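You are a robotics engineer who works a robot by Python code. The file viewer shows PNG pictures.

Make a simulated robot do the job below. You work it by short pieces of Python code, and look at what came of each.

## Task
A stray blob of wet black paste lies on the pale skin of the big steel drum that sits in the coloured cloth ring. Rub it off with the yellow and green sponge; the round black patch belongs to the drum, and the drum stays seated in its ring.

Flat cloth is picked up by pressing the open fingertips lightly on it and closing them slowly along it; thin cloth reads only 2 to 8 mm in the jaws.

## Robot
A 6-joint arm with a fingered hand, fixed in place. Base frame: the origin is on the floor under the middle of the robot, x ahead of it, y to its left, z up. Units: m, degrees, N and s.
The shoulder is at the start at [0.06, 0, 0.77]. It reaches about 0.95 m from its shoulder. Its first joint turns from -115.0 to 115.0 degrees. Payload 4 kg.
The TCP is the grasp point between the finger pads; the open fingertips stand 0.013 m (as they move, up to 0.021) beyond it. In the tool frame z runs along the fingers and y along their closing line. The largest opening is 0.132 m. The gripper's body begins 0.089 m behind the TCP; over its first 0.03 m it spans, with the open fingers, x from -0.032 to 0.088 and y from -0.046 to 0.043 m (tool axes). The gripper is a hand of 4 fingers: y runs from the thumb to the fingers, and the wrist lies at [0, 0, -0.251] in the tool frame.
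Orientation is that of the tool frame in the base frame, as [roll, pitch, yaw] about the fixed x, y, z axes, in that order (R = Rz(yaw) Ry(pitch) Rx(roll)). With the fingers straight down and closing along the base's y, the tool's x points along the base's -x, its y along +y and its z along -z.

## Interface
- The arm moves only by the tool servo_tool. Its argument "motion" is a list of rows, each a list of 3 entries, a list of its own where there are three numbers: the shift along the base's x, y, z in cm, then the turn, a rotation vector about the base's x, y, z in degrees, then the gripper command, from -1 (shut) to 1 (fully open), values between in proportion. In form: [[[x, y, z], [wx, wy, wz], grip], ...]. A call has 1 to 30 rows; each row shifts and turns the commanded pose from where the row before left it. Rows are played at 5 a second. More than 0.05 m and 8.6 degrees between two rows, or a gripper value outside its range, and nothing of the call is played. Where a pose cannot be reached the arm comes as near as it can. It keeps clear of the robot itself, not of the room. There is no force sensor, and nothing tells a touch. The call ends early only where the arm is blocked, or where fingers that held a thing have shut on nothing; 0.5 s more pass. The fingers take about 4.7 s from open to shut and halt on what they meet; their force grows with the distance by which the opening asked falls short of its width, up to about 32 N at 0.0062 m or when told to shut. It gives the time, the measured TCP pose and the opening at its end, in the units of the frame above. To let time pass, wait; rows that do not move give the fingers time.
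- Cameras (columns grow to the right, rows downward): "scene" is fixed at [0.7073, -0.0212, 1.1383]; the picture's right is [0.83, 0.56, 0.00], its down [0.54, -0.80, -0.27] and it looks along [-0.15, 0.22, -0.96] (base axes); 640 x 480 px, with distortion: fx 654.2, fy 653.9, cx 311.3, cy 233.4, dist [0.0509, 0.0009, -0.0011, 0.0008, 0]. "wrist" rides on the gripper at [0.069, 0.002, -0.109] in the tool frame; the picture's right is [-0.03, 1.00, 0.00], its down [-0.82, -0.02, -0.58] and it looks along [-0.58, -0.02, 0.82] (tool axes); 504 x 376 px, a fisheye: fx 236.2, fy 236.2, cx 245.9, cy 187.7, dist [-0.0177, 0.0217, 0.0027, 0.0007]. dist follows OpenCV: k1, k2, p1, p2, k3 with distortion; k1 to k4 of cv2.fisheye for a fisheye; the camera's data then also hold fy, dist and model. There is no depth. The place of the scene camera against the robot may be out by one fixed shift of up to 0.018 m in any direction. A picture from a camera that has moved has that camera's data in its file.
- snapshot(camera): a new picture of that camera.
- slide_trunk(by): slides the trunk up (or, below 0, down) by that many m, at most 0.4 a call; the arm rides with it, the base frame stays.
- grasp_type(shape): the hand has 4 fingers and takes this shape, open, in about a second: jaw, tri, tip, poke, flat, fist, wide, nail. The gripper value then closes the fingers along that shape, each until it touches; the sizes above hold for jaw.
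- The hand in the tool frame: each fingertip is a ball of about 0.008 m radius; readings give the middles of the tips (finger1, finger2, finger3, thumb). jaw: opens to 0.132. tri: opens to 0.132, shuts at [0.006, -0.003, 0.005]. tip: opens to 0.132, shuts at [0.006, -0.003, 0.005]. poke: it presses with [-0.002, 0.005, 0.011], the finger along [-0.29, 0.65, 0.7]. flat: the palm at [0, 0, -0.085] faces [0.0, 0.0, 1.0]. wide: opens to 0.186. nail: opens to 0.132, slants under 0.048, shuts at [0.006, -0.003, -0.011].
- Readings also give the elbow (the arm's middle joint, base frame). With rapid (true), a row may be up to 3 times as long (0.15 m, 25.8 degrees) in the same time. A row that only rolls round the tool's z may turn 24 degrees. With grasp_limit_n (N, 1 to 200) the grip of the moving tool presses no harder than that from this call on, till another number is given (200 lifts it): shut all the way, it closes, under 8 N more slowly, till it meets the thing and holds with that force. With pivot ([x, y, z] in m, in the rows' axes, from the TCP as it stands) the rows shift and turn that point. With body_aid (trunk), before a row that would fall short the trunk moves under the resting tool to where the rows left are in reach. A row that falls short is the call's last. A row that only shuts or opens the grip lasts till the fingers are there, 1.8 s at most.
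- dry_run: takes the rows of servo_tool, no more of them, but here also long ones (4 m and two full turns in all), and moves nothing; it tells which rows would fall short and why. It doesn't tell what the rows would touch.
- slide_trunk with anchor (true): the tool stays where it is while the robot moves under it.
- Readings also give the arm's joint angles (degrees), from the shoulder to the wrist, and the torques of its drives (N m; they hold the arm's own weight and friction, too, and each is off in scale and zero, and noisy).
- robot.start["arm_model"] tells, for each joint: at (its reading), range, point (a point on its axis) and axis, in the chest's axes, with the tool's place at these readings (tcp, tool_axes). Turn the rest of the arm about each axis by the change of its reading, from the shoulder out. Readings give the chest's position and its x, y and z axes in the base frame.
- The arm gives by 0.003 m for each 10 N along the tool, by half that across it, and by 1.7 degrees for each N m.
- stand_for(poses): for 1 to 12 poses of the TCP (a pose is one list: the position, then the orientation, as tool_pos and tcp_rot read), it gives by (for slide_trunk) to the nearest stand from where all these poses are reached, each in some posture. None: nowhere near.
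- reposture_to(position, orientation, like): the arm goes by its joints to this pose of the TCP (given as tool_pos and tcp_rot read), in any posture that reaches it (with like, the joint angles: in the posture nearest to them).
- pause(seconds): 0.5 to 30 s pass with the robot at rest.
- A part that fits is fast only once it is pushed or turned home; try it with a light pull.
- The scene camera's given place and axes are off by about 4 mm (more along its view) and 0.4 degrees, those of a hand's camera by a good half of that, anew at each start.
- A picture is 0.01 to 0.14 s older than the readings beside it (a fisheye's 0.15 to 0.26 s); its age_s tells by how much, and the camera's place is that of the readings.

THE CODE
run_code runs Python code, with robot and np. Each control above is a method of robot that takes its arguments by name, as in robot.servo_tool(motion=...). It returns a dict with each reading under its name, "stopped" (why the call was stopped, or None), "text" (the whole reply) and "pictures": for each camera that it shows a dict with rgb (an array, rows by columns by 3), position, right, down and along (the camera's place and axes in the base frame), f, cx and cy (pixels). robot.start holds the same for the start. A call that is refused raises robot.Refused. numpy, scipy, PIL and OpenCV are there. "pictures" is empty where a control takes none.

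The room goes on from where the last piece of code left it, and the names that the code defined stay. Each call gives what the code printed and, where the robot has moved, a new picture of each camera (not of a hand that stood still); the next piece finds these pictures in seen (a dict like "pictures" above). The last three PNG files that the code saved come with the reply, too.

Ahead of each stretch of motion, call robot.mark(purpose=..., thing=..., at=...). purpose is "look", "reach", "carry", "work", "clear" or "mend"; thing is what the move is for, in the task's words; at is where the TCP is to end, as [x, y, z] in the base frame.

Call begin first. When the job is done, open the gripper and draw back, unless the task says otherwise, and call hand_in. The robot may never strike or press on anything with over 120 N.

Request:
begin()

```text
The code runs in /workdir/runs/start0.
t: 0.0
tool_pos: [0.4582, 0.1762, 0.6286]
tcp_rot: [-179.9, -0.1, -179.9]
opening: 0.132
shape: jaw
fingertips: [[0.018, 0.0741, 0.0054], [-0.0176, 0.0738, 0.005], [-0.0184, -0.0737, 0.0047], [0.0182, -0.0741, 0.0051]]
joint angles: [-23.9, 28.9, 0.0, 113.0, 0.0, 38.1, -66.0]
joint torques: [-0.34, -15.87, 0.16, -4.28, 0.2, -0.01, 0.06]
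elbow: [0.2639, 0.0896, 1.0933]
trunk travel left (down, up): [-0.477, 0.513]
chest position: [0.0007, -0.0004, 0.7693]
chest axes: [[1.0, -0.0004, 0.0], [0.0004, 1.0, 0.0], [0.0, 0.0, 1.0]]
at 0 s; pictures: scene, wrist
```

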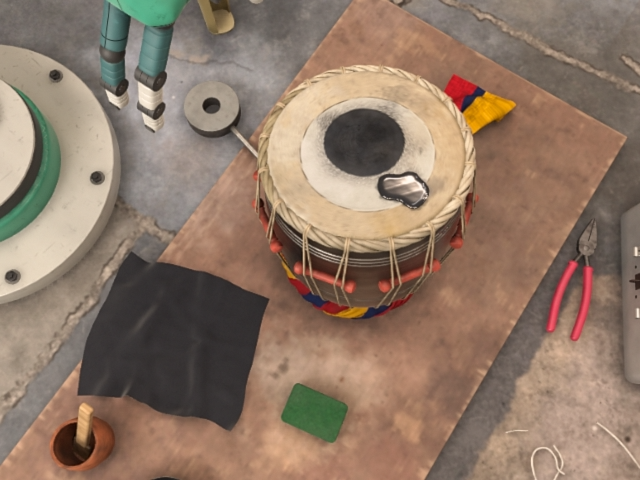

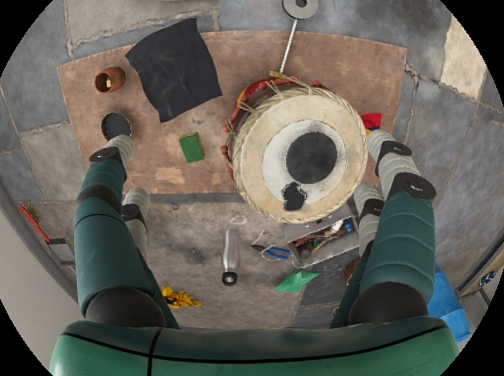

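```python
from PIL import Image
import cv2
s=robot.start
print({k:v for k,v in s.items() if k not in('pictures','text')})
for c,p in s['pictures'].items():
    print(c,{k:v for k,v in p.items() if k!='rgb'})
P0=s['pictures']
def crop(p,box,sc,name):
    im=Image.fromarray(p['rgb']).crop(box); im=im.resize((im.width*sc,im.height*sc),Image.BICUBIC); im.save(name)
crop(P0['scene'],(230,40,530,340),3,'a.png')
crop(P0['scene'],(260,360,380,460),8,'b.png')
crop(P0['wrist'],(160,60,400,240),5,'c.png')
```

```text
{'stopped': None, 't': 0.0, 'tool_pos': [0.4582, 0.1762, 0.6286], 'tcp_rot': [-179.9, -0.1, -179.9], 'opening': 0.132, 'shape': 'jaw', 'fingertips': [[0.018, 0.0741, 0.0054], [-0.0176, 0.0738, 0.005], [-0.0184, -0.0737, 0.0047], [0.0182, -0.0741, 0.0051]], 'joint angles': [-23.9, 28.9, 0.0, 113.0, 0.0, 38.1, -66.0], 'joint torques': [-0.34, -15.87, 0.16, -4.28, 0.2, -0.01, 0.06], 'elbow': [0.2639, 0.0896, 1.0933], 'trunk travel left (down, up)': [-0.477, 0.513], 'chest position': [0.0007, -0.0004, 0.7693], 'chest axes': [[1.0, -0.0004, 0.0], [0.0004, 1.0, 0.0], [0.0, 0.0, 1.0]], 'arm_model': {'at': [-23.94, 28.86, 0.0, 113.02, 0.0, 38.12, -66.04], 'range': [[-112.0, 112.0], [-18.0, 155.0], [0.0, 0.0], [2.0, 147.0], [-164.0, 164.0], [-115.0, 115.0], [-172.0, 172.0]], 'point': [[0.06, 0.0, -0.1], [0.06, 0.0, 0.0], [0.1116, 0.0229, 0.1024], [0.2618, 0.0896, 0.3234], [0.3428, 0.1256, 0.2709], [0.458, 0.1767, 0.1103], [0.4579, 0.1767, 0.0403]], 'axis': [[0.0, 0.0, -1.0], [-0.4058, 0.914, 0.0], [0.0, 0.0, 0.0], [-0.4058, 0.914, 0.0], [0.5642, 0.2505, -0.7867], [-0.4058, 0.9139, 0.0], [-0.0001, -0.0001, -1.0]], 'slides': [False, False, False, False, False, False, False], 'tcp': [0.4579, 0.1767, -0.1411], 'tool_axes': [[-1.0, 0.0003, 0.0001], [0.0003, 1.0, -0.0001], [-0.0001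, -0.0001, -1.0]]}}
scene {'position': array([ 0.7073, -0.0212,  1.1383]), 'right': array([0.8282, 0.5604, 0.    ]), 'down': array([ 0.54  , -0.7981, -0.2673]), 'along': array([-0.1498,  0.2214, -0.9636]), 'f': 654.2, 'cx': 311.3, 'cy': 233.4, 'fy': 653.9, 'dist': array([ 0.0509,  0.0009, -0.0011,  0.0008,  0.    ]), 'model': 'radial', 'age_s': 0.041}
wrist {'position': array([0.3906, 0.1788, 0.7385]), 'right': array([ 0.0262,  0.9997, -0.002 ]), 'down': array([ 0.8157, -0.0203,  0.5781]), 'along': array([ 0.5778, -0.0168, -0.816 ]), 'f': 236.2, 'cx': 245.9, 'cy': 187.7, 'fy': 236.2, 'dist': array([-0.0177,  0.0217,  0.0027,  0.0007]), 'model': 'fisheye', 'age_s': 0.258}
at 0 s; pictures: a.png, b.png, c.png
```

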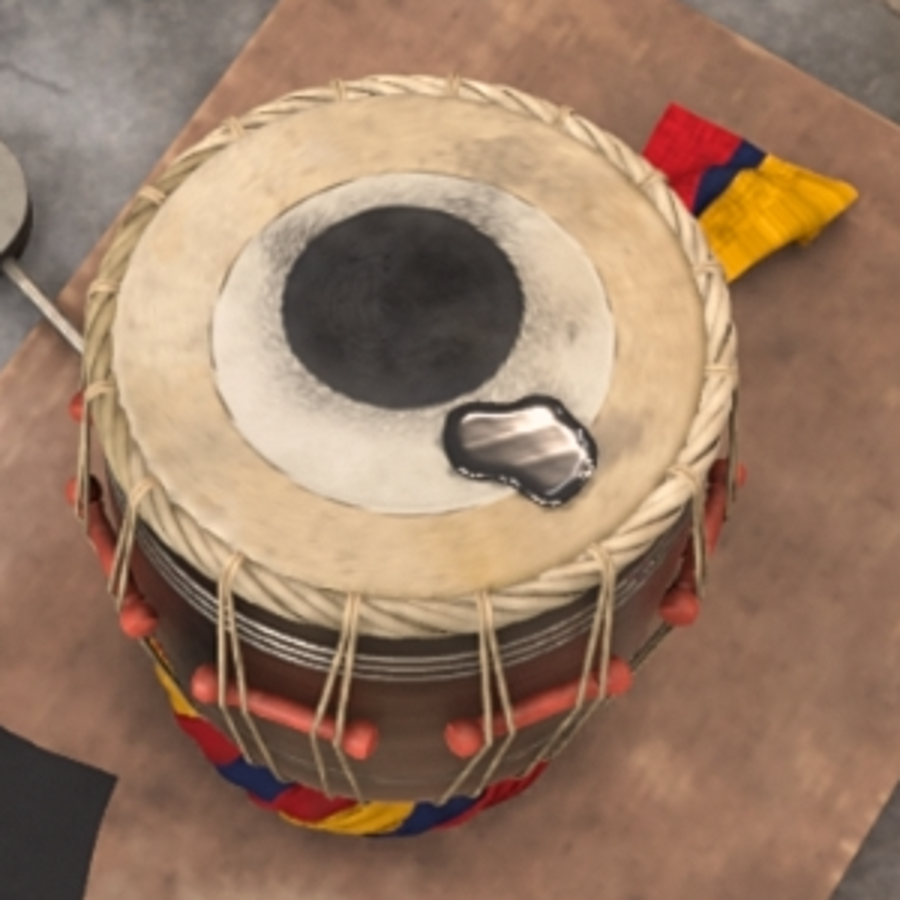

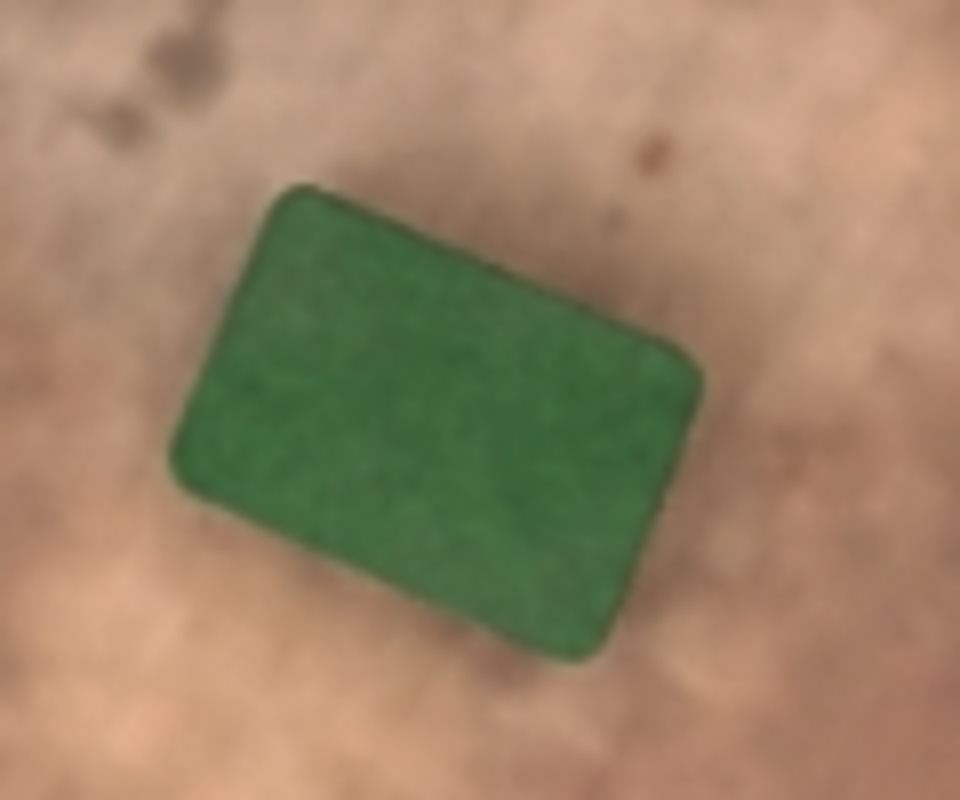

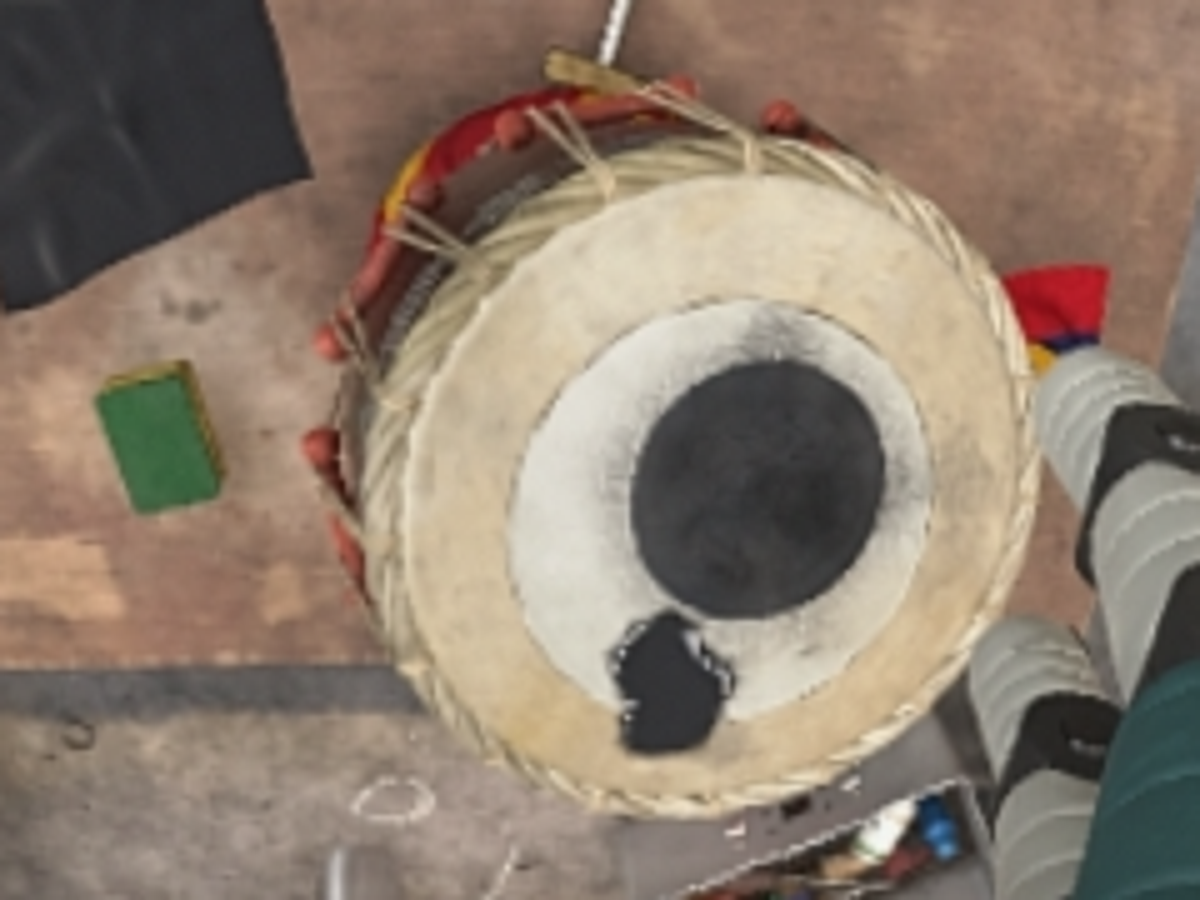

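```python
from scipy.spatial.transform import Rotation as Ro
from scipy.optimize import least_squares
def K(p): return np.array([[p['f'],0,p['cx']],[0,p['fy'],p['cy']],[0,0,1.]])
def RC(p): return np.array([p['right'],p['down'],p['along']]).T
def rays(p,uv):
    uv=np.array(uv,float).reshape(-1,1,2)
    if p['model']=='fisheye': n=cv2.fisheye.undistortPoints(uv,K(p),np.array(p['dist']))
    else: n=cv2.undistortPoints(uv,K(p),np.array(p['dist']))
    n=n.reshape(-1,2); d=np.c_[n,np.ones(len(n))]@RC(p).T
    return d/np.linalg.norm(d,axis=1)[:,None]
def proj(p,X):
    X=(np.array(X,float).reshape(-1,3)-p['position'])@RC(p)
    if p['model']=='fisheye':
        r=np.hypot(X[:,0],X[:,1]); th=np.arctan2(r,X[:,2]); k=p['dist']
        td=th*(1+k[0]*th**2+k[1]*th**4+k[2]*th**6+k[3]*th**8)
        return np.c_[p['f']*td*X[:,0]/r+p['cx'],p['fy']*td*X[:,1]/r+p['cy']]
    return cv2.projectPoints(X,np.zeros(3),np.zeros(3),K(p),np.array(p['dist']))[0].reshape(-1,2)
def tri(obs):
    A=np.zeros((3,3));b=np.zeros(3);L=[]
    for p,uv in obs:
        d=rays(p,uv)[0];M=np.eye(3)-np.outer(d,d);A+=M;b+=M@p['position'];L.append((M,p['position']))
    X=np.linalg.solve(A,b)
    return X.round(4),[round(float(np.linalg.norm(M@(X-o))),4) for M,o in L]
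def onplane(p,uv,X0,n=(0,0,1)):
    d=rays(p,uv);n=np.array(n,float);t=((np.array(X0)-p['position'])@n)/(d@n);return p['position']+d*t[:,None]
S,W=P0['scene'],P0['wrist']
def un(x,y,box,sc): return ((x+.5)/sc-.5+box[0],(y+.5)/sc-.5+box[1])
a=lambda x,y:un(x,y,(230,40),3)
b=lambda x,y:un(x,y,(260,360),8)
c=lambda x,y:un(x,y,(160,60),5)
for n,u,v in [('patch',a(403,306),c(758,487)),('blob',a(522,448),c(670,685)),('sp',b(437,422),c(158,443)),
 ('sp1',b(288,172),c(181,372)),('sp2',b(715,358),c(223,495)),('sp3',b(592,675),c(136,516)),('sp4',b(160,475),c(93,398)),
 ('cloth',(269,298),c(312,177)),('cloth2',(231,430),c(5,312)),('red',a(672,102),c(1108,266)),('dot',b(185,60),c(200,310))]:
    print(n,tri([(S,u),(W,v)]))
print(onplane(S,[(627,137),(358,0),(428,478),(0,466)],(0,0,0)))
print(onplane(W,[(57,66),(406,47)],(0,0,0)))
crop(W,(0,0,504,376),3,'c.png')
crop(S,(0,0,640,480),2,'a.png')
```

```text
patch (array([0.5782, 0.286 , 0.3858]), [0.0001, 0.0001])
blob (array([0.653 , 0.2576, 0.3986]), [0.0014, 0.0014])
sp (array([ 0.7103, -0.0118,  0.0562]), [0.0035, 0.0035])
sp1 (array([0.6587, 0.0113, 0.0626]), [0.0036, 0.0036])
sp2 (array([0.7486, 0.0286, 0.0608]), [0.0027, 0.0027])
sp3 (array([ 0.7619, -0.034 ,  0.0599]), [0.0036, 0.0036])
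sp4 (array([ 0.6716, -0.0496,  0.0635]), [0.005, 0.005])
cloth (array([0.5433, 0.0996, 0.044 ]), [0.0037, 0.0037])
cloth2 (array([ 0.6161, -0.1081,  0.0394]), [0.0047, 0.0047])
red (array([0.5845, 0.6251, 0.0501]), [0.0026, 0.0026])
dot (array([0.6277, 0.0201, 0.0328]), [0.0051, 0.0051])
[[ 0.91150819  0.72213149  0.        ]
 [ 0.33731899  0.69099701  0.        ]
 [ 0.91840832  0.00471858  0.        ]
 [ 0.33193123 -0.36672021  0.        ]]
[[ 0.35074211 -0.51323649  0.        ]
 [ 0.34678227  0.71752506  0.        ]]
at 0 s; pictures: c.png, a.png
```

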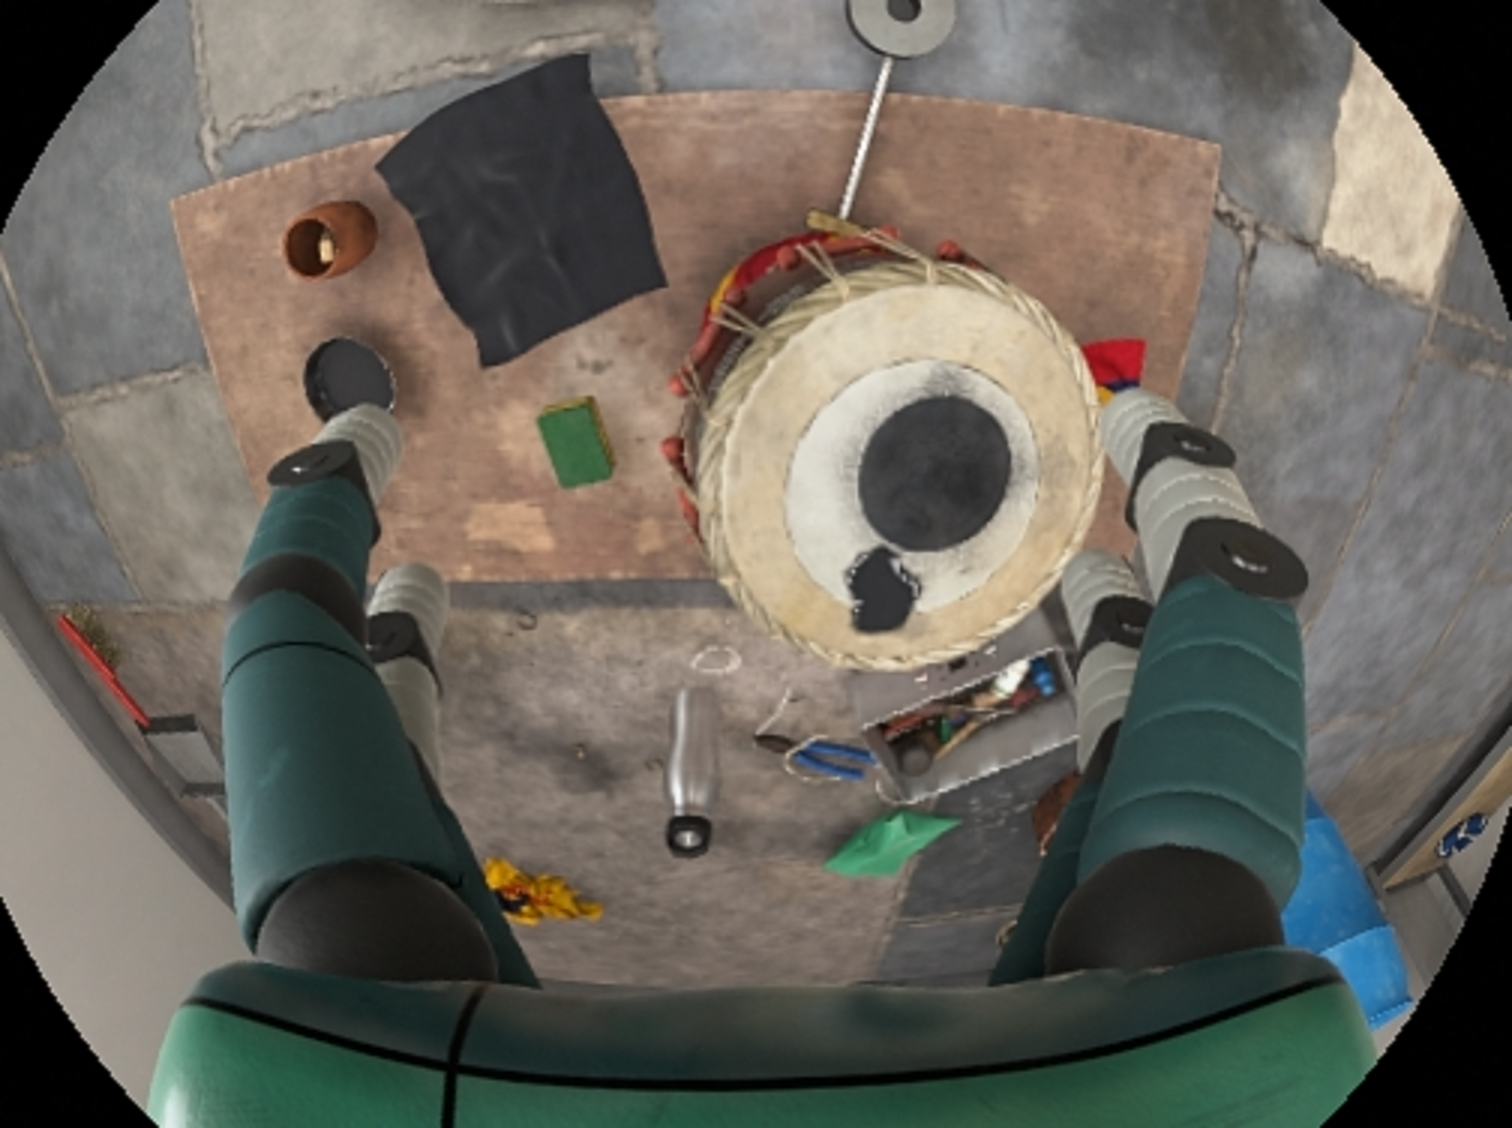

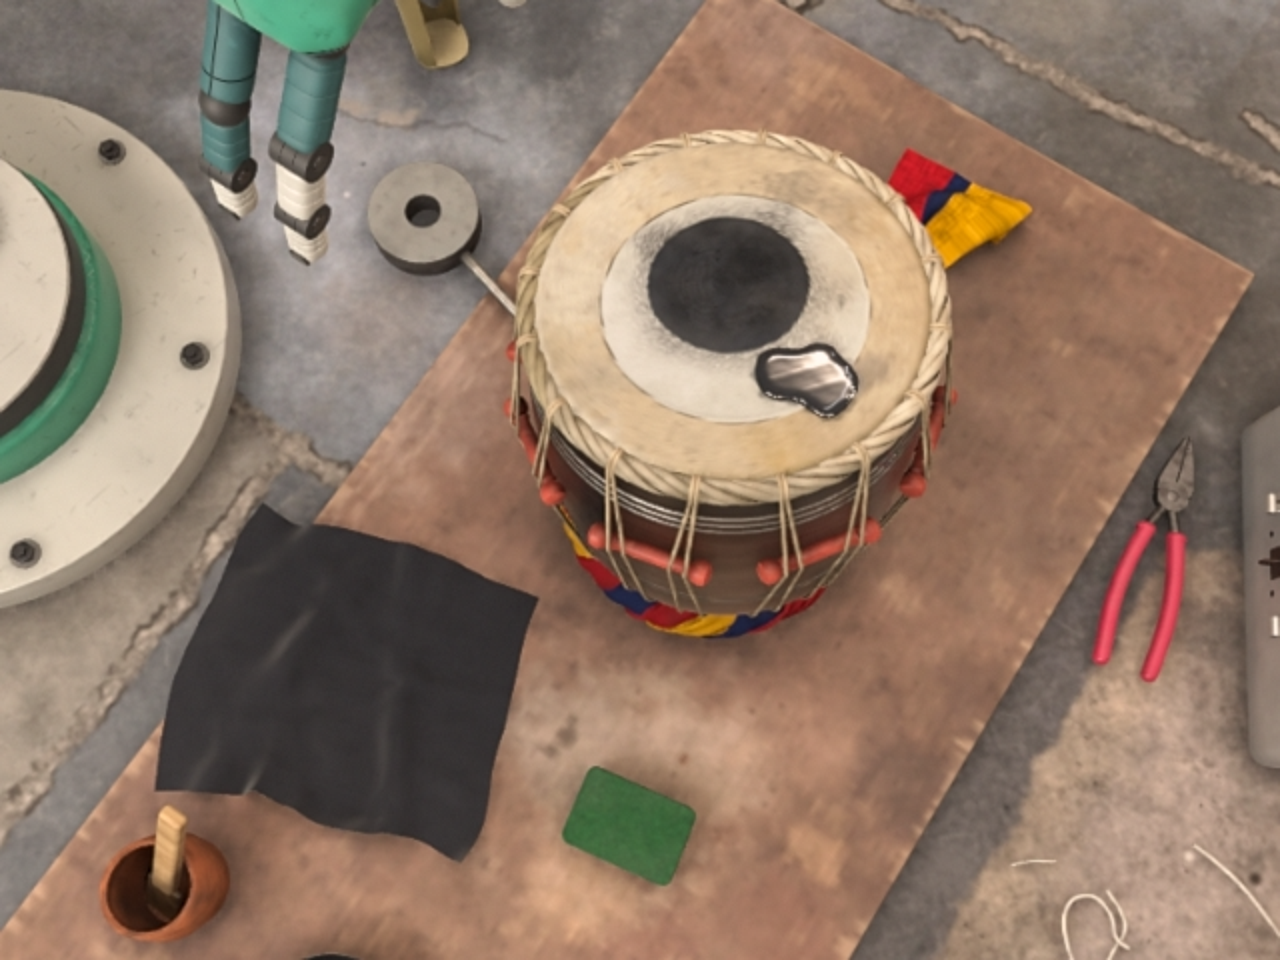

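```python
from PIL import ImageDraw
def Rt(r): return Ro.from_euler('xyz',r['tcp_rot'],degrees=True).as_matrix()
def tips(r): return np.array(r['fingertips'])@Rt(r).T+np.array(r['tool_pos'])
def show(p,box,sc,name,pts=(),lines=()):
    im=Image.fromarray(p['rgb']).crop(box); im=im.resize((im.width*sc,im.height*sc),Image.BICUBIC); d=ImageDraw.Draw(im)
    f=lambda u:((u[0]-box[0]+.5)*sc-.5,(u[1]-box[1]+.5)*sc-.5)
    for u in pts:
        x,y=f(u); d.ellipse((x-3,y-3,x+3,y+3),outline='red')
    for l in lines: d.line([f(u) for u in l],fill='cyan')
    im.save(name)
T=tips(s);print(T,proj(S,T))
th=np.linspace(0,2*np.pi,60)
ls=[u+0.008*654/((t-S['position'])@S['along'])*np.c_[np.cos(th),np.sin(th)] for u,t in zip(proj(S,T),T)]
show(S,(80,0,280,150),6,'a.png',proj(S,T),ls)
show(S,(0,30,140,320),4,'b.png')
for z in (0.02,0.04,0.06):
    B=onplane(S,[(55.5,75),(97,177),(12,276)],(0,0,z));print(B, np.hypot(B[:,0],B[:,1]),np.degrees(np.arctan2(B[:,1],B[:,0])))
```

```text
[[0.44006109 0.25025892 0.6231021 ]
 [0.47566221 0.25002175 0.62344049]
 [0.47672061 0.10252412 0.62399653]
 [0.44012072 0.10205954 0.62366111]] [[234.85176154 -13.48204261]
 [266.93650659   6.06125119]
 [168.09644419 132.37019066]
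 [133.59832423 110.64730562]]
[[-0.03825364  0.22196126  0.02      ]
 [ 0.15337508  0.10616372  0.02      ]
 [ 0.14844822 -0.11725148  0.02      ]] [0.22523353 0.18653324 0.18916866] [ 99.77851163  34.69034868 -38.30336094]
[[-0.02491995  0.21761249  0.04      ]
 [ 0.16328163  0.10388591  0.04      ]
 [ 0.15844288 -0.11553366  0.04      ]] [0.2190347  0.19352822 0.19609226] [ 96.53278275  32.46605156 -36.09884953]
[[-0.01158625  0.21326373  0.06      ]
 [ 0.17318818  0.1016081   0.06      ]
 [ 0.16843755 -0.11381585  0.06      ]] [0.21357822 0.2007943  0.20328614] [ 93.10972374  30.3998024  -34.04750133]
at 0 s; pictures: a.png, b.png
```

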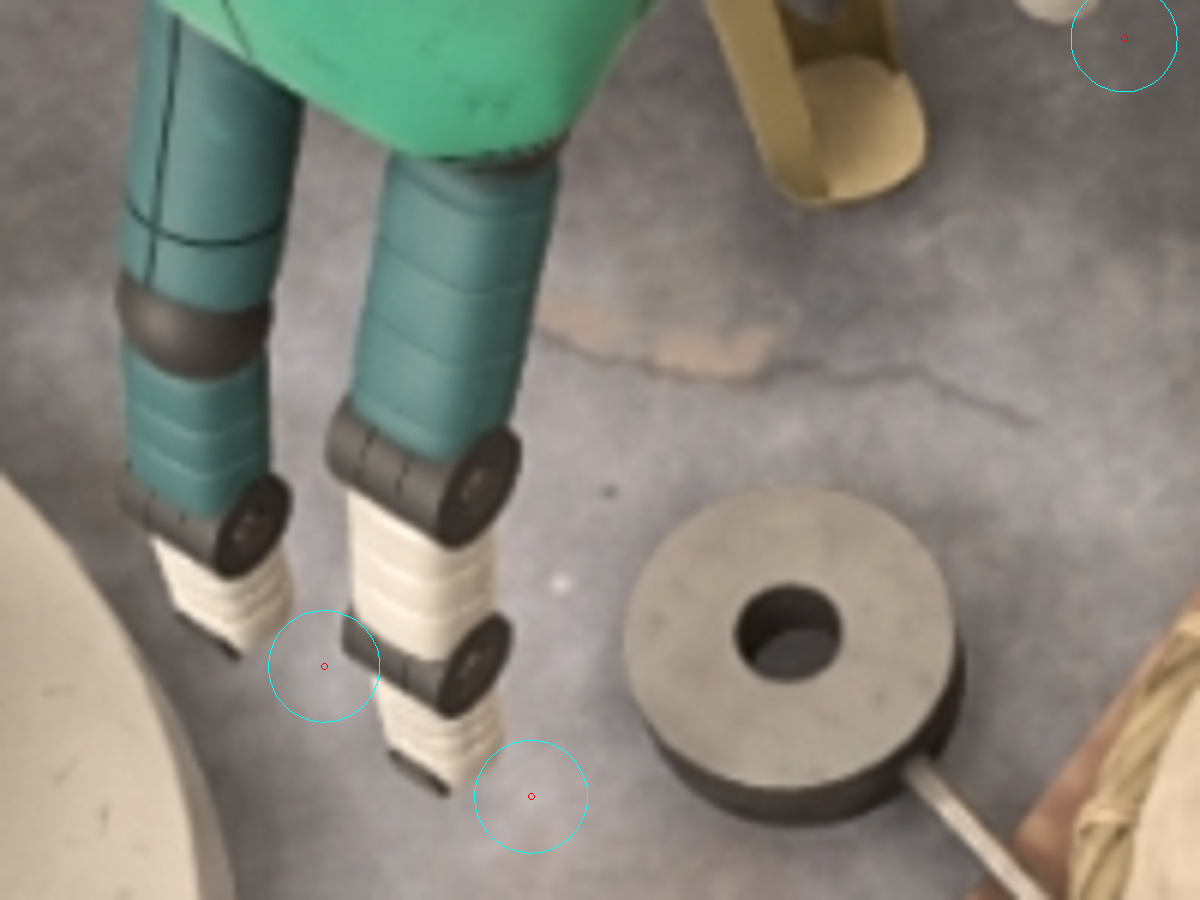

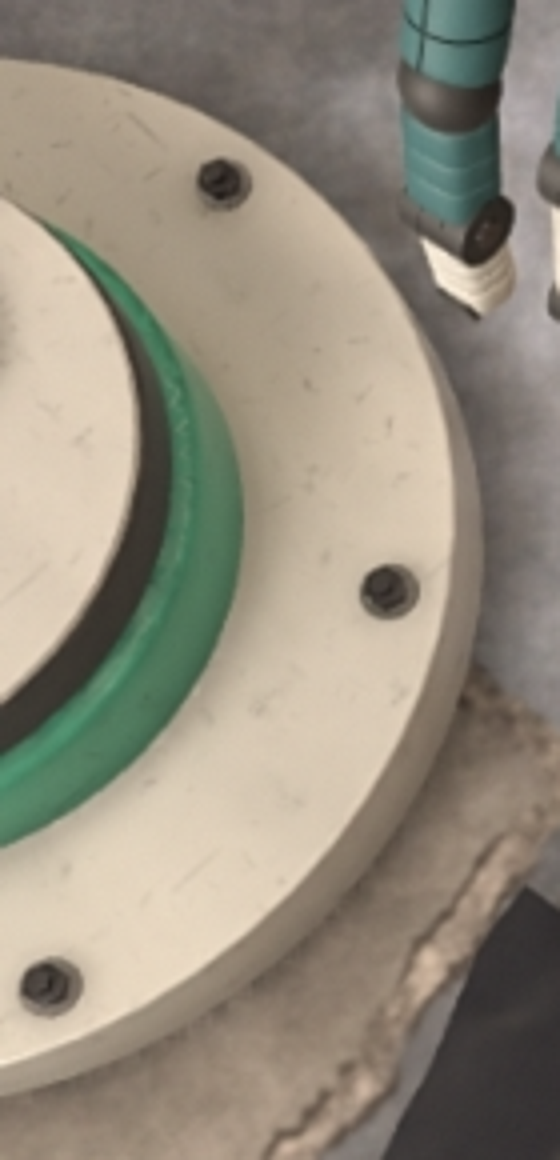

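```python
from scipy.ndimage import map_coordinates, gaussian_filter
def edge_ring(p,init,chan,sign,w=3,n=120):
    # init: few points on the ring -> ellipse -> refine radially
    e=cv2.fitEllipse(np.array(init,np.float32));(cx,cy),(A,B),an=e;an=np.radians(an)
    t=np.linspace(0,2*np.pi,n,endpoint=False)
    Rr=np.array([[np.cos(an),-np.sin(an)],[np.sin(an),np.cos(an)]])
    Q=np.c_[A/2*np.cos(t),B/2*np.sin(t)]@Rr.T
    return refine(p,Q+[cx,cy],Q/np.linalg.norm(Q,axis=1)[:,None],chan,sign,w)
def refine(p,Q,N,chan,sign,w=3):
    im=gaussian_filter(chan(p['rgb'].astype(float)),0.6);out=[];st=[]
    ss=np.arange(-w,w+.01,.1)
    for q,nn in zip(Q,N):
        L=q+ss[:,None]*nn;v=map_coordinates(im,[L[:,1],L[:,0]],order=3,prefilter=False);g=sign*np.gradient(v)
        i=g.argmax();out.append(L[i]);st.append(g[i]*10 if 0<i<len(ss)-1 else 0)
    return np.array(out),np.array(st)
lum=lambda I:I.mean(2); yel=lambda I:(I[...,0]-I[...,2])/(I.mean(2)+30)*200
pS,g1=edge_ring(S,[a(283,305),a(403,205),a(523,303),a(403,408),a(320,378),a(490,235)],lum,1)
pW,g2=edge_ring(W,[c(631,500),c(775,360),c(885,470),c(745,618),c(680,395),c(840,572)],lum,1)
wS,g3=edge_ring(S,[a(212,335),a(410,172),a(615,335),a(410,514),a(270,468),a(560,222),a(280,213)],yel,1)
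wW,g4=edge_ring(W,[c(510,540),c(750,300),c(932,470),c(750,718),c(590,362),c(870,635),c(560,672)],yel,1)
bS=np.array(a(522,448));bW=np.array(c(670,685))
pS=pS[(np.linalg.norm(pS-bS,axis=1)>28)&(g1>5)];pW=pW[(np.linalg.norm(pW-bW,axis=1)>19)&(g2>5)]
wS=wS[(np.linalg.norm(wS-bS,axis=1)>30)&(g3>2)];wW=wW[(np.linalg.norm(wW-bW,axis=1)>17)&(g4>2)]
show(S,(230,40,530,340),3,'a.png',np.r_[pS,wS]);show(W,(160,60,400,240),5,'c.png',np.r_[pW,wW])
def adjS(p,v):
    q=dict(p);q['position']=p['position']+v[:3];R=Ro.from_rotvec(v[3:6]).as_matrix()
    for k in('right','down','along'):q[k]=R@p[k]
    return q
def adjW(p,v):
    q=dict(p);C=RC(p);q['position']=p['position']+C@v[:3];C2=C@Ro.from_rotvec(v[3:6]).as_matrix()
    q['right'],q['down'],q['along']=C2.T
    return q
def nrm(ax,ay): n=np.array([ax,ay,1.]);return n/np.linalg.norm(n)
def circ_res(p,uv,C,n,r):
    X=onplane(p,uv,C,n);return (np.linalg.norm(X-C,axis=1)-r)/np.linalg.norm(C-p['position'])*p['f']
for sh in [(0,0,0),(0.015,0.001,-0.002),(0.012,0.003,-0.008),(0.018,0,0.004)]:
    S1=adjS(S,np.r_[sh,0,0,0])
    def f(x):
        n=nrm(*x[3:5]);C=x[:3];C2=np.r_[x[6:8],0];C2[2]=C[2]-((C2-C)[:2]@n[:2])/n[2]
        return np.r_[circ_res(S1,wS,C,n,x[5]),circ_res(W,wW,C,n,x[5]),circ_res(S1,pS,C2,n,x[8]),circ_res(W,pW,C2,n,x[8])]
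    o=least_squares(f,[.6,.28,.38,0,0,.08,.58,.29,.05],loss='soft_l1',f_scale=.5);x=o.x
    print(sh,x.round(4),np.std(o.fun),onplane(S1,[bS],x[:3],nrm(*x[3:5])),onplane(W,[bW],x[:3],nrm(*x[3:5])))
    for n,u,v in [('sp',b(437,422),c(158,443)),('cloth',(269,298),c(312,177)),('cloth2',(231,430),c(5,312)),('red',a(672,102),c(1108,266)),('dot',b(185,60),c(200,310))]:
        print('  ',n,tri([(S1,u),(W,v)]))
for pose in ([0.725,-0.012,0.03,180,0,-169.7],[0.725,-0.012,0.15,180,0,-169.7],[0.665,0.265,0.40,180,10,-169.7]):
    print(robot.stand_for(poses=[pose])['text'])
```

```text
(0, 0, 0) [ 0.5907  0.2744  0.3933 -0.1076  0.1078  0.0804  0.5787  0.2847  0.049 ] 0.9079761268671143 [[0.65306215 0.25477496 0.40217721]] [[0.65118364 0.25826374 0.40159902]]
   sp (array([ 0.7103, -0.0118,  0.0562]), [0.0035, 0.0035])
   cloth (array([0.5433, 0.0996, 0.044 ]), [0.0037, 0.0037])
   cloth2 (array([ 0.6161, -0.1081,  0.0394]), [0.0047, 0.0047])
   red (array([0.5845, 0.6251, 0.0501]), [0.0026, 0.0026])
   dot (array([0.6277, 0.0201, 0.0328]), [0.0051, 0.0051])
(0.015, 0.001, -0.002) [ 0.6018  0.2823  0.3724 -0.1421  0.1197  0.0835  0.59    0.2931  0.0509] 0.28187162506735536 [[0.66688056 0.26178715 0.38414057]] [[0.66496106 0.26246509 0.3837866 ]]
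   sp (array([ 0.7231, -0.0144,  0.0336]), [0.0008, 0.0008])
   cloth (array([0.5521, 0.0999, 0.0143]), [0.0005, 0.0005])
   cloth2 (array([ 0.6262, -0.1128,  0.0174]), [0.0004, 0.0004])
   red (array([0.5952, 0.6488, 0.0117]), [0.0017, 0.0017])
   dot (array([0.6387, 0.0182, 0.0071]), [0.0008, 0.0008])
(0.012, 0.003, -0.008) [ 0.6001  0.2811  0.375  -0.1473  0.1184  0.0827  0.5885  0.2919  0.0504] 0.28132370472030094 [[0.66453068 0.26047921 0.38696402]] [[0.66282032 0.26181229 0.3865543 ]]
   sp (array([ 0.72  , -0.0125,  0.0402]), [0.0009, 0.0009])
   cloth (array([0.5508, 0.1006, 0.0201]), [0.0005, 0.0005])
   cloth2 (array([ 0.6242, -0.1099,  0.024 ]), [0.0006, 0.0006])
   red (array([0.5935, 0.6442, 0.0178]), [0.0011, 0.0011])
   dot (array([0.6365, 0.0197, 0.0135]), [0.0007, 0.0007])
(0.018, 0, 0.004) [ 0.6035  0.2842  0.37   -0.1364  0.1225  0.0844  0.5914  0.2951  0.0514] 0.5666061545384331 [[0.6692425  0.26403375 0.38148075]] [[0.66689911 0.2630561  0.38128095]]
   sp (array([ 0.7259, -0.0156,  0.028 ]), [0.0011, 0.0011])
   cloth (array([0.5533, 0.0997, 0.0097]), [0.0009, 0.0009])
   cloth2 (array([ 0.6281, -0.1149,  0.0119]), [0.0005, 0.0005])
   red (array([0.597 , 0.6539, 0.0056]), [0.0027, 0.0027])
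   dot (array([0.6407, 0.0173, 0.0017]), [0.0005, 0.0005])
by: None
by: None
by: -0.1
at 0 s; pictures: scene, wrist, a.png, c.png
```

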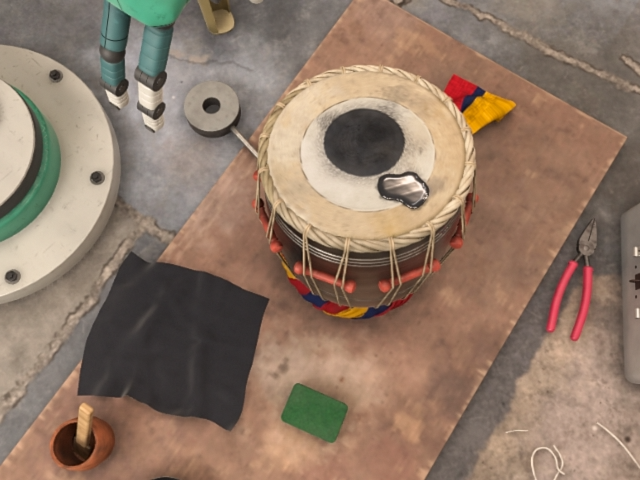

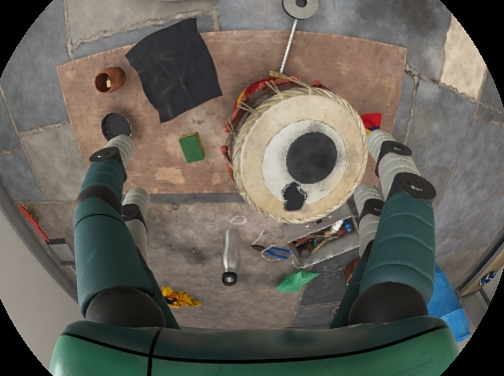

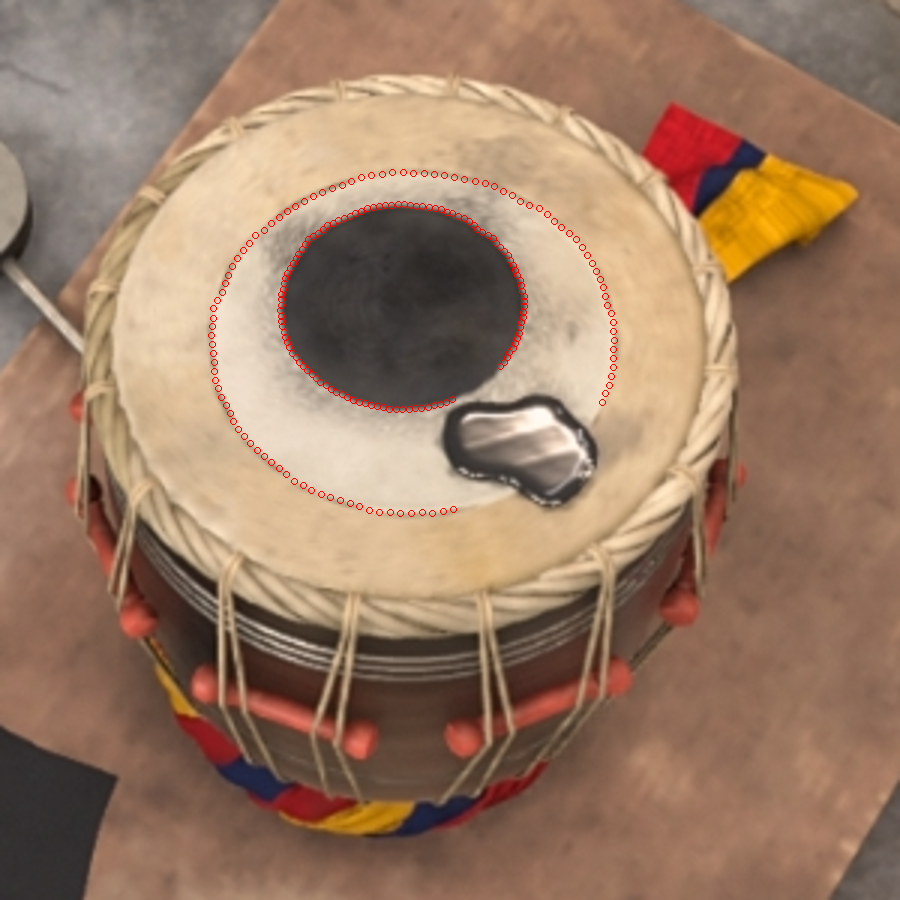

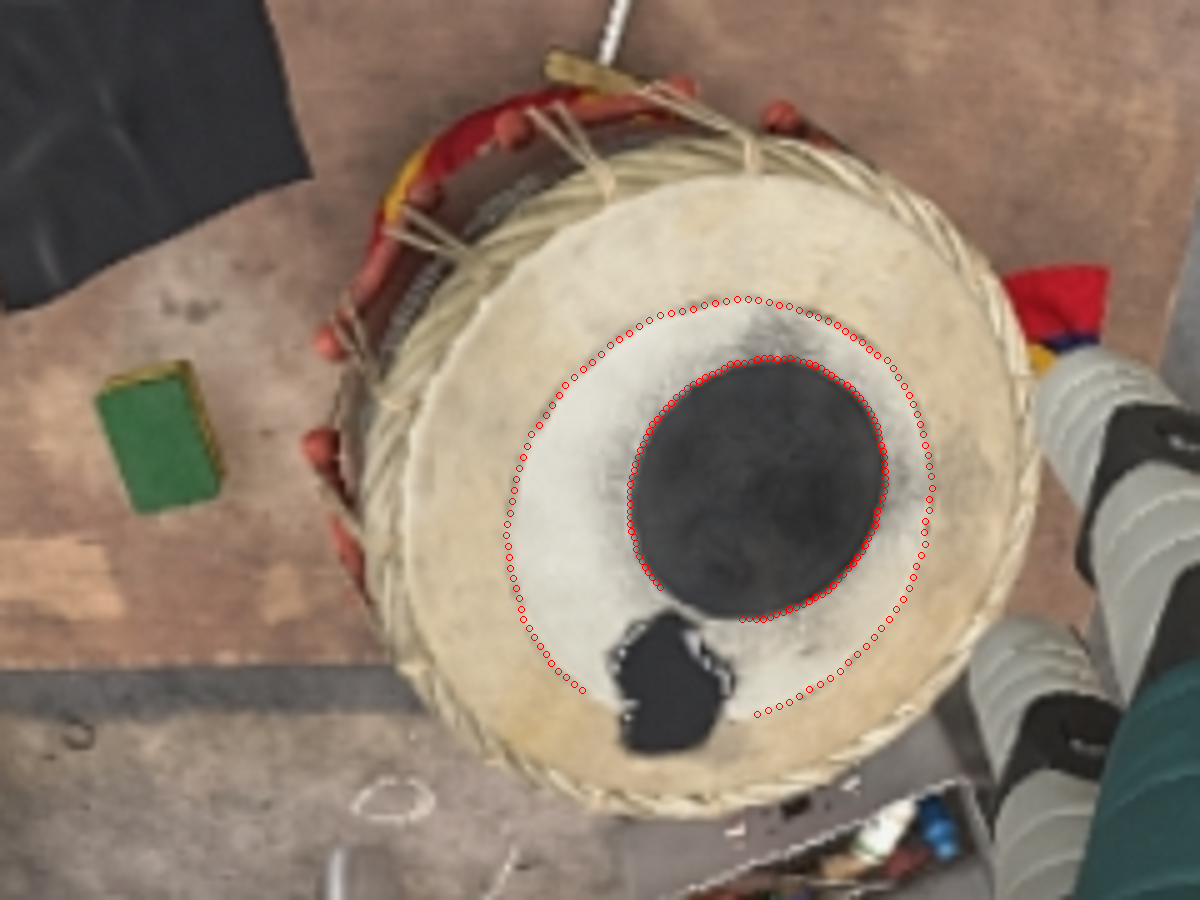

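```python
for pit in (0,2,4,6,8,10,12,15,20):
    print(pit,robot.stand_for(poses=[[0.723,-0.014,0.03,180,pit,-169.7]])['text'],robot.stand_for(poses=[[0.723,-0.014,0.03,180,pit,-169.7],[0.72,-0.014,0.12,180,pit,-169.7]])['text'],
     robot.stand_for(poses=[[0.713,-0.016,0.03,180,pit,-169.7]])['text'])
AM=s['arm_model']
def fk(q,zc):
    R=np.eye(3);t=np.zeros(3);pts=[]
    for i in range(7):
        ax=np.array(AM['axis'][i]);p=np.array(AM['point'][i]);pts.append(R@p+t+[0,0,zc])
        if not ax.any():continue
        Ri=Ro.from_rotvec(ax/np.linalg.norm(ax)*np.radians(q[i]-AM['at'][i])).as_matrix()
        t=t+R@(p-Ri@p);R=R@Ri
    return R@np.array(AM['tcp'])+t+[0,0,zc],R@np.array(AM['tool_axes']).T,np.array(pts)
def ik(P,R,zc,q0=None):
    q0=np.array(AM['at'] if q0 is None else q0,float);idx=[0,1,3,4,5,6];rg=np.array(AM['range'])[idx]
    def f(x):
        q=q0.copy();q[idx]=x;p,r,_=fk(q,zc);return np.r_[p-P,0.3*Ro.from_matrix(r@R.T).as_rotvec()]
    o=least_squares(f,q0[idx],bounds=(rg[:,0],rg[:,1]),xtol=1e-12,gtol=1e-14);q=q0.copy();q[idx]=o.x;return q.round(1),round(np.linalg.norm(o.fun),4)
E=lambda *e:Ro.from_euler('xyz',e,degrees=True).as_matrix()
for pit in (0,5,10):
    for zc in (.3,.35,.4,.45,.5):
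        print(pit,zc,ik([0.723,-0.014,0.03],E(180,pit,-169.7),zc))
```

```text
0 by: None by: None by: -0.4
2 by: None by: None by: -0.4
4 by: -0.4 by: -0.4 by: -0.4
6 by: -0.4 by: -0.4 by: -0.4
8 by: -0.4 by: -0.4 by: -0.4
10 by: -0.4 by: -0.4 by: -0.4
12 by: -0.4 by: -0.4 by: -0.4
15 by: -0.4 by: -0.4 by: -0.4
20 by: -0.4 by: -0.4 by: -0.4
0 0.3 (array([   1.2,   71.2,    0. ,   47. ,    0. ,   61.8, -101.5]), np.float64(0.0))
0 0.35 (array([   1.2,   76.3,    0. ,   45.1,    0. ,   58.6, -101.5]), np.float64(0.0))
0 0.4 (array([   1.2,   82.5,    0. ,   40.6,    0. ,   56.9, -101.5]), np.float64(0.0))
0 0.45 (array([   1.2,   90.4,    0. ,   31.9,    0. ,   57.7, -101.5]), np.float64(0.0))
0 0.5 (array([   1.2,  102.8,    0. ,   12.6,    0. ,   64.2, -101.5]), np.float64(0.0033))
5 0.3 (array([   1.6,   66.8,    0. ,   57.6,    1.3,   50.7, -102.7]), np.float64(0.0))
5 0.35 (array([   1.6,   71.9,    0. ,   56. ,    1.4,   47.2, -102.8]), np.float64(0.0))
5 0.4 (array([   1.6,   77.7,    0. ,   52.6,    1.5,   44.8, -102.9]), np.float64(0.0))
5 0.45 (array([   1.6,   84.5,    0. ,   46.8,    1.5,   43.8, -102.9]), np.float64(0.0))
5 0.5 (array([   1.6,   92.7,    0. ,   37.2,    1.5,   45.2, -102.9]), np.float64(0.0))
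10 0.3 (array([   2. ,   63.5,    0. ,   66.1,    3.3,   40.6, -104.6]), np.float64(0.0))
10 0.35 (array([   2. ,   68.7,    0. ,   64.7,    3.5,   36.9, -105. ]), np.float64(0.0))
10 0.4 (array([   2. ,   74.5,    0. ,   61.6,    3.8,   34.1, -105.3]), np.float64(0.0))
10 0.45 (array([   2. ,   81. ,    0. ,   56.7,    3.9,   32.6, -105.5]), np.float64(0.0))
10 0.5 (array([   2. ,   88.3,    0. ,   49.4,    3.9,   32.6, -105.5]), np.float64(0.0))
at 0 s; pictures: scene, wrist
```

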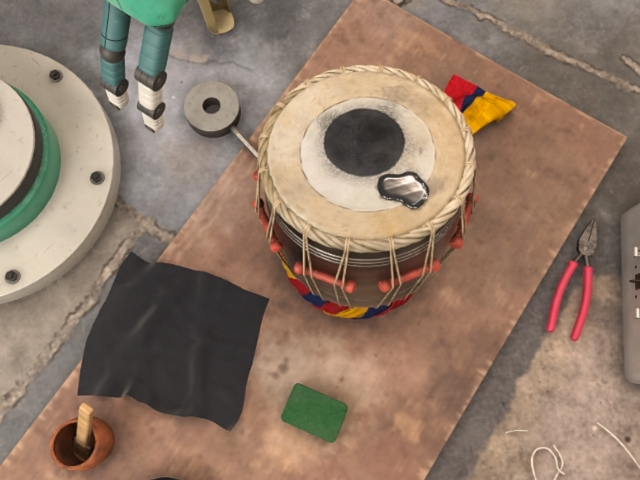

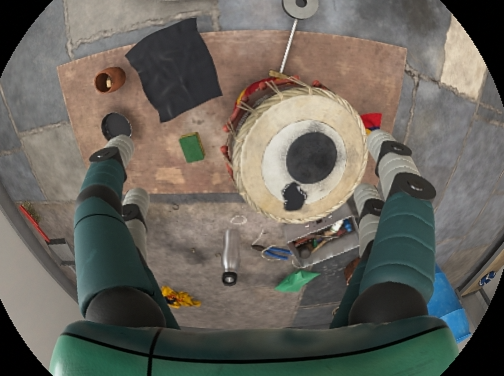

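```python
S1=adjS(S,np.r_[0.015,0.001,-0.002,0,0,0])
for u,v in [(a(360,740),c(330,343)),(a(463,738),c(320,447)),(a(205,685),c(428,195)),(a(135,620),c(513,130))]:
    print(tri([(S1,u),(W,v)]))
print(onplane(S1,[a(380,836),a(280,820),a(500,812),a(190,745)],(0,0,0.03)))
Cn=onplane(S1,[b(288,172),b(715,358),b(592,675),b(160,475)],(0,0,0.034));print(Cn,[np.linalg.norm(Cn[i]-Cn[i-1]) for i in range(4)],np.degrees(np.arctan2(*(Cn[1]+Cn[2]-Cn[0]-Cn[3])[1::-1])))
cmd={'p':np.array([0.4582,0.1765,0.6286]),'R':E(180,0,180),'g':1.0}
def rows_to(P,R=None,g=None,step=0.04,ang=7,n=None,st=None,ease=True):
    st=st or cmd;P=np.array(P,float);R=st['R'] if R is None else R;g=st['g'] if g is None else g
    d=P-st['p'];w=Ro.from_matrix(R@st['R'].T).as_rotvec(degrees=True)
    n=n or max(1,int(np.ceil(max(np.linalg.norm(d)/step,np.linalg.norm(w)/ang))))
    ww=np.ones(n)
    if ease and n>2: ww=np.r_[.5,np.ones(n-1),.5]
    ww/=ww.sum();cs=np.cumsum(ww)
    rows=[[(d*100*k).tolist(),(w*k).tolist(),float(np.clip(st['g']+(g-st['g'])*c_,-1,1))] for k,c_ in zip(ww,cs)]
    return rows,{'p':P,'R':R,'g':g}
Rg=E(180,2,-169.5)
rows,nx=rows_to([0.685,-0.045,0.565],Rg,0.42)
print(robot.dry_run(motion=rows)['text'])
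print(ik(nx['p'],Rg,0.77))
```

```text
(array([0.6437, 0.1443, 0.1256]), [0.0356, 0.0356])
(array([0.6825, 0.1505, 0.1953]), [0.0463, 0.0463])
(array([0.5648, 0.1709, 0.0214]), [0.0002, 0.0002])
(array([0.5159, 0.2011, 0.0262]), [0.0224, 0.0224])
[[0.69706809 0.15305991 0.03      ]
 [0.6453385  0.12894837 0.03      ]
 [0.74578495 0.20254027 0.03      ]
 [0.57880337 0.13586943 0.03      ]]
[[ 0.6706253   0.0099758   0.034     ]
 [ 0.7632579   0.02833728  0.034     ]
 [ 0.77619846 -0.0365165   0.034     ]
 [ 0.68288491 -0.05357491  0.034     ]] [np.float64(0.06472241951337321), np.float64(0.0944348624634566), np.float64(0.0661322175529441), np.float64(0.09485993092009036)] 10.78476536751413
every row is in reach
fingertips at the last pose, as now bent (base frame): [[0.654, 0.025, 0.559], [0.689, 0.031, 0.56], [0.716, -0.114, 0.56], [0.681, -0.121, 0.559]]
(array([   4.3,   57. ,    0. ,   66.5,    0.6,   54.5, -105.2]), np.float64(0.0))
at 0 s; pictures: scene, wrist
```

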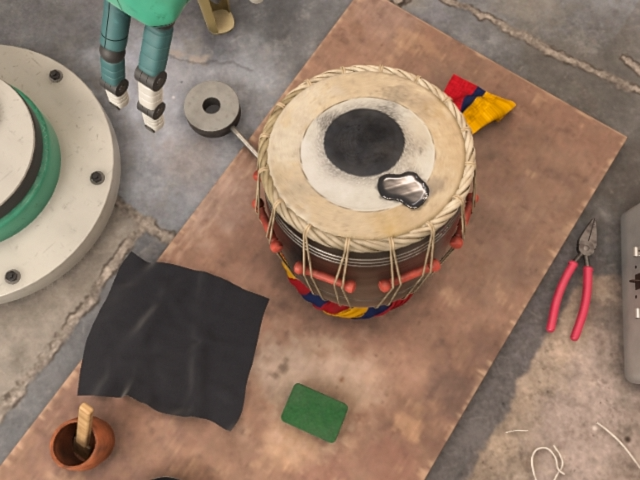

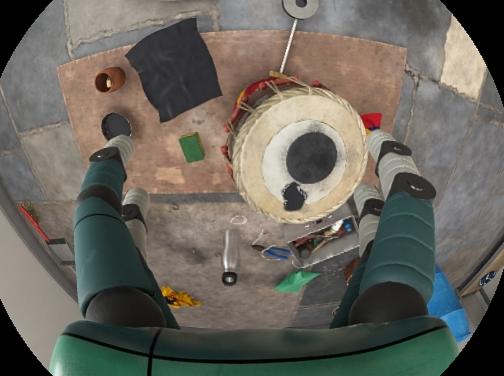

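```python
for u,v in [(a(360,740),c(320,447)),(a(205,685),c(330,343)),(a(135,620),c(428,195)),(a(80,492),c(513,130))]:
    print(tri([(S1,u),(W,v)]))
LOG=[]
def go(rows,nx,**kw):
    r=robot.servo_tool(motion=rows,**kw);cmd.update(nx);LOG.append(r);print(r['text']);return r
def snap():
    return {c_:robot.snapshot(camera=c_)['pictures'][c_] for c_ in('scene','wrist')}
robot.mark(purpose='reach',thing='yellow and green sponge',at=[0.723,-0.014,0.032])
rows,nx=rows_to([0.70,-0.03,0.52],Rg,0.42)
r1=go(rows,nx);P1=snap()
```

```text
(array([0.6568, 0.1362, 0.2144]), [0.0238, 0.0238])
(array([0.5899, 0.1311, 0.22  ]), [0.0067, 0.0067])
(array([0.5337, 0.1658, 0.1373]), [0.0068, 0.0068])
(array([0.4862, 0.1997, 0.1995]), [0.013, 0.013])
t: 2.5
tool_pos: [0.7012, -0.0295, 0.5197]
tcp_rot: [-179.9, 1.9, -169.6]
opening: 0.0794
shape: jaw
fingertips: [[0.0184, 0.0432, 0.007], [-0.0181, 0.0439, 0.0062], [-0.0178, -0.0439, 0.0061], [0.0177, -0.0483, 0.0065]]
joint angles: [2.9, 63.3, 0.0, 61.5, 0.5, 53.3, -103.7]
joint torques: [-0.83, -24.7, 0.25, -5.3, 0.11, -0.12, 0.08]
elbow: [0.4257, -0.0169, 0.9098]
joints allow a turn about the tool's z of: [270.0, -60.0]
trunk travel left (down, up): [-0.477, 0.513]
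chest position: [0.0007, -0.0004, 0.7693]
chest axes: [[1.0, -0.0001, 0.0], [0.0001, 1.0, 0.0], [0.0, 0.0, 1.0]]
at 3 s; pictures: scene, wrist
```

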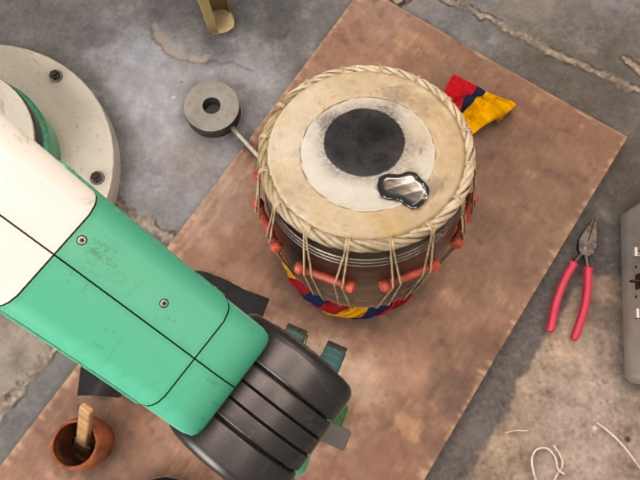

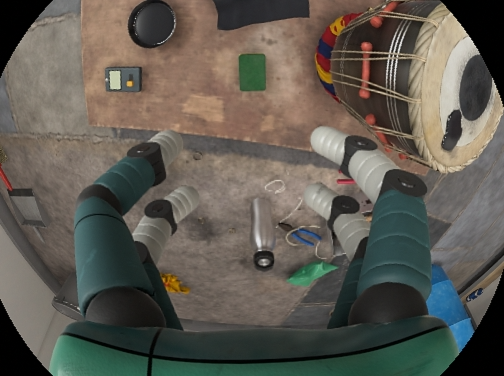

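```python
rr=robot.snapshot(camera='wrist');print(rr['text']);W1=P1['wrist'];print({k:v for k,v in W1.items() if k!='rgb'})
crop(W1,(304,0,504,190),5,'a.png');crop(W1,(210,0,320,110),8,'b.png')
```

```text
taken
{'position': array([ 0.6285, -0.0404,  0.6268]), 'right': array([-0.1571,  0.9876, -0.0013]), 'down': array([0.7862, 0.1258, 0.6051]), 'along': array([ 0.5977,  0.094 , -0.7962]), 'f': 236.2, 'cx': 245.9, 'cy': 187.7, 'fy': 236.2, 'dist': array([-0.0177,  0.0217,  0.0027,  0.0007]), 'model': 'fisheye', 'age_s': 0.242}
at 3 s; pictures: a.png, b.png
```

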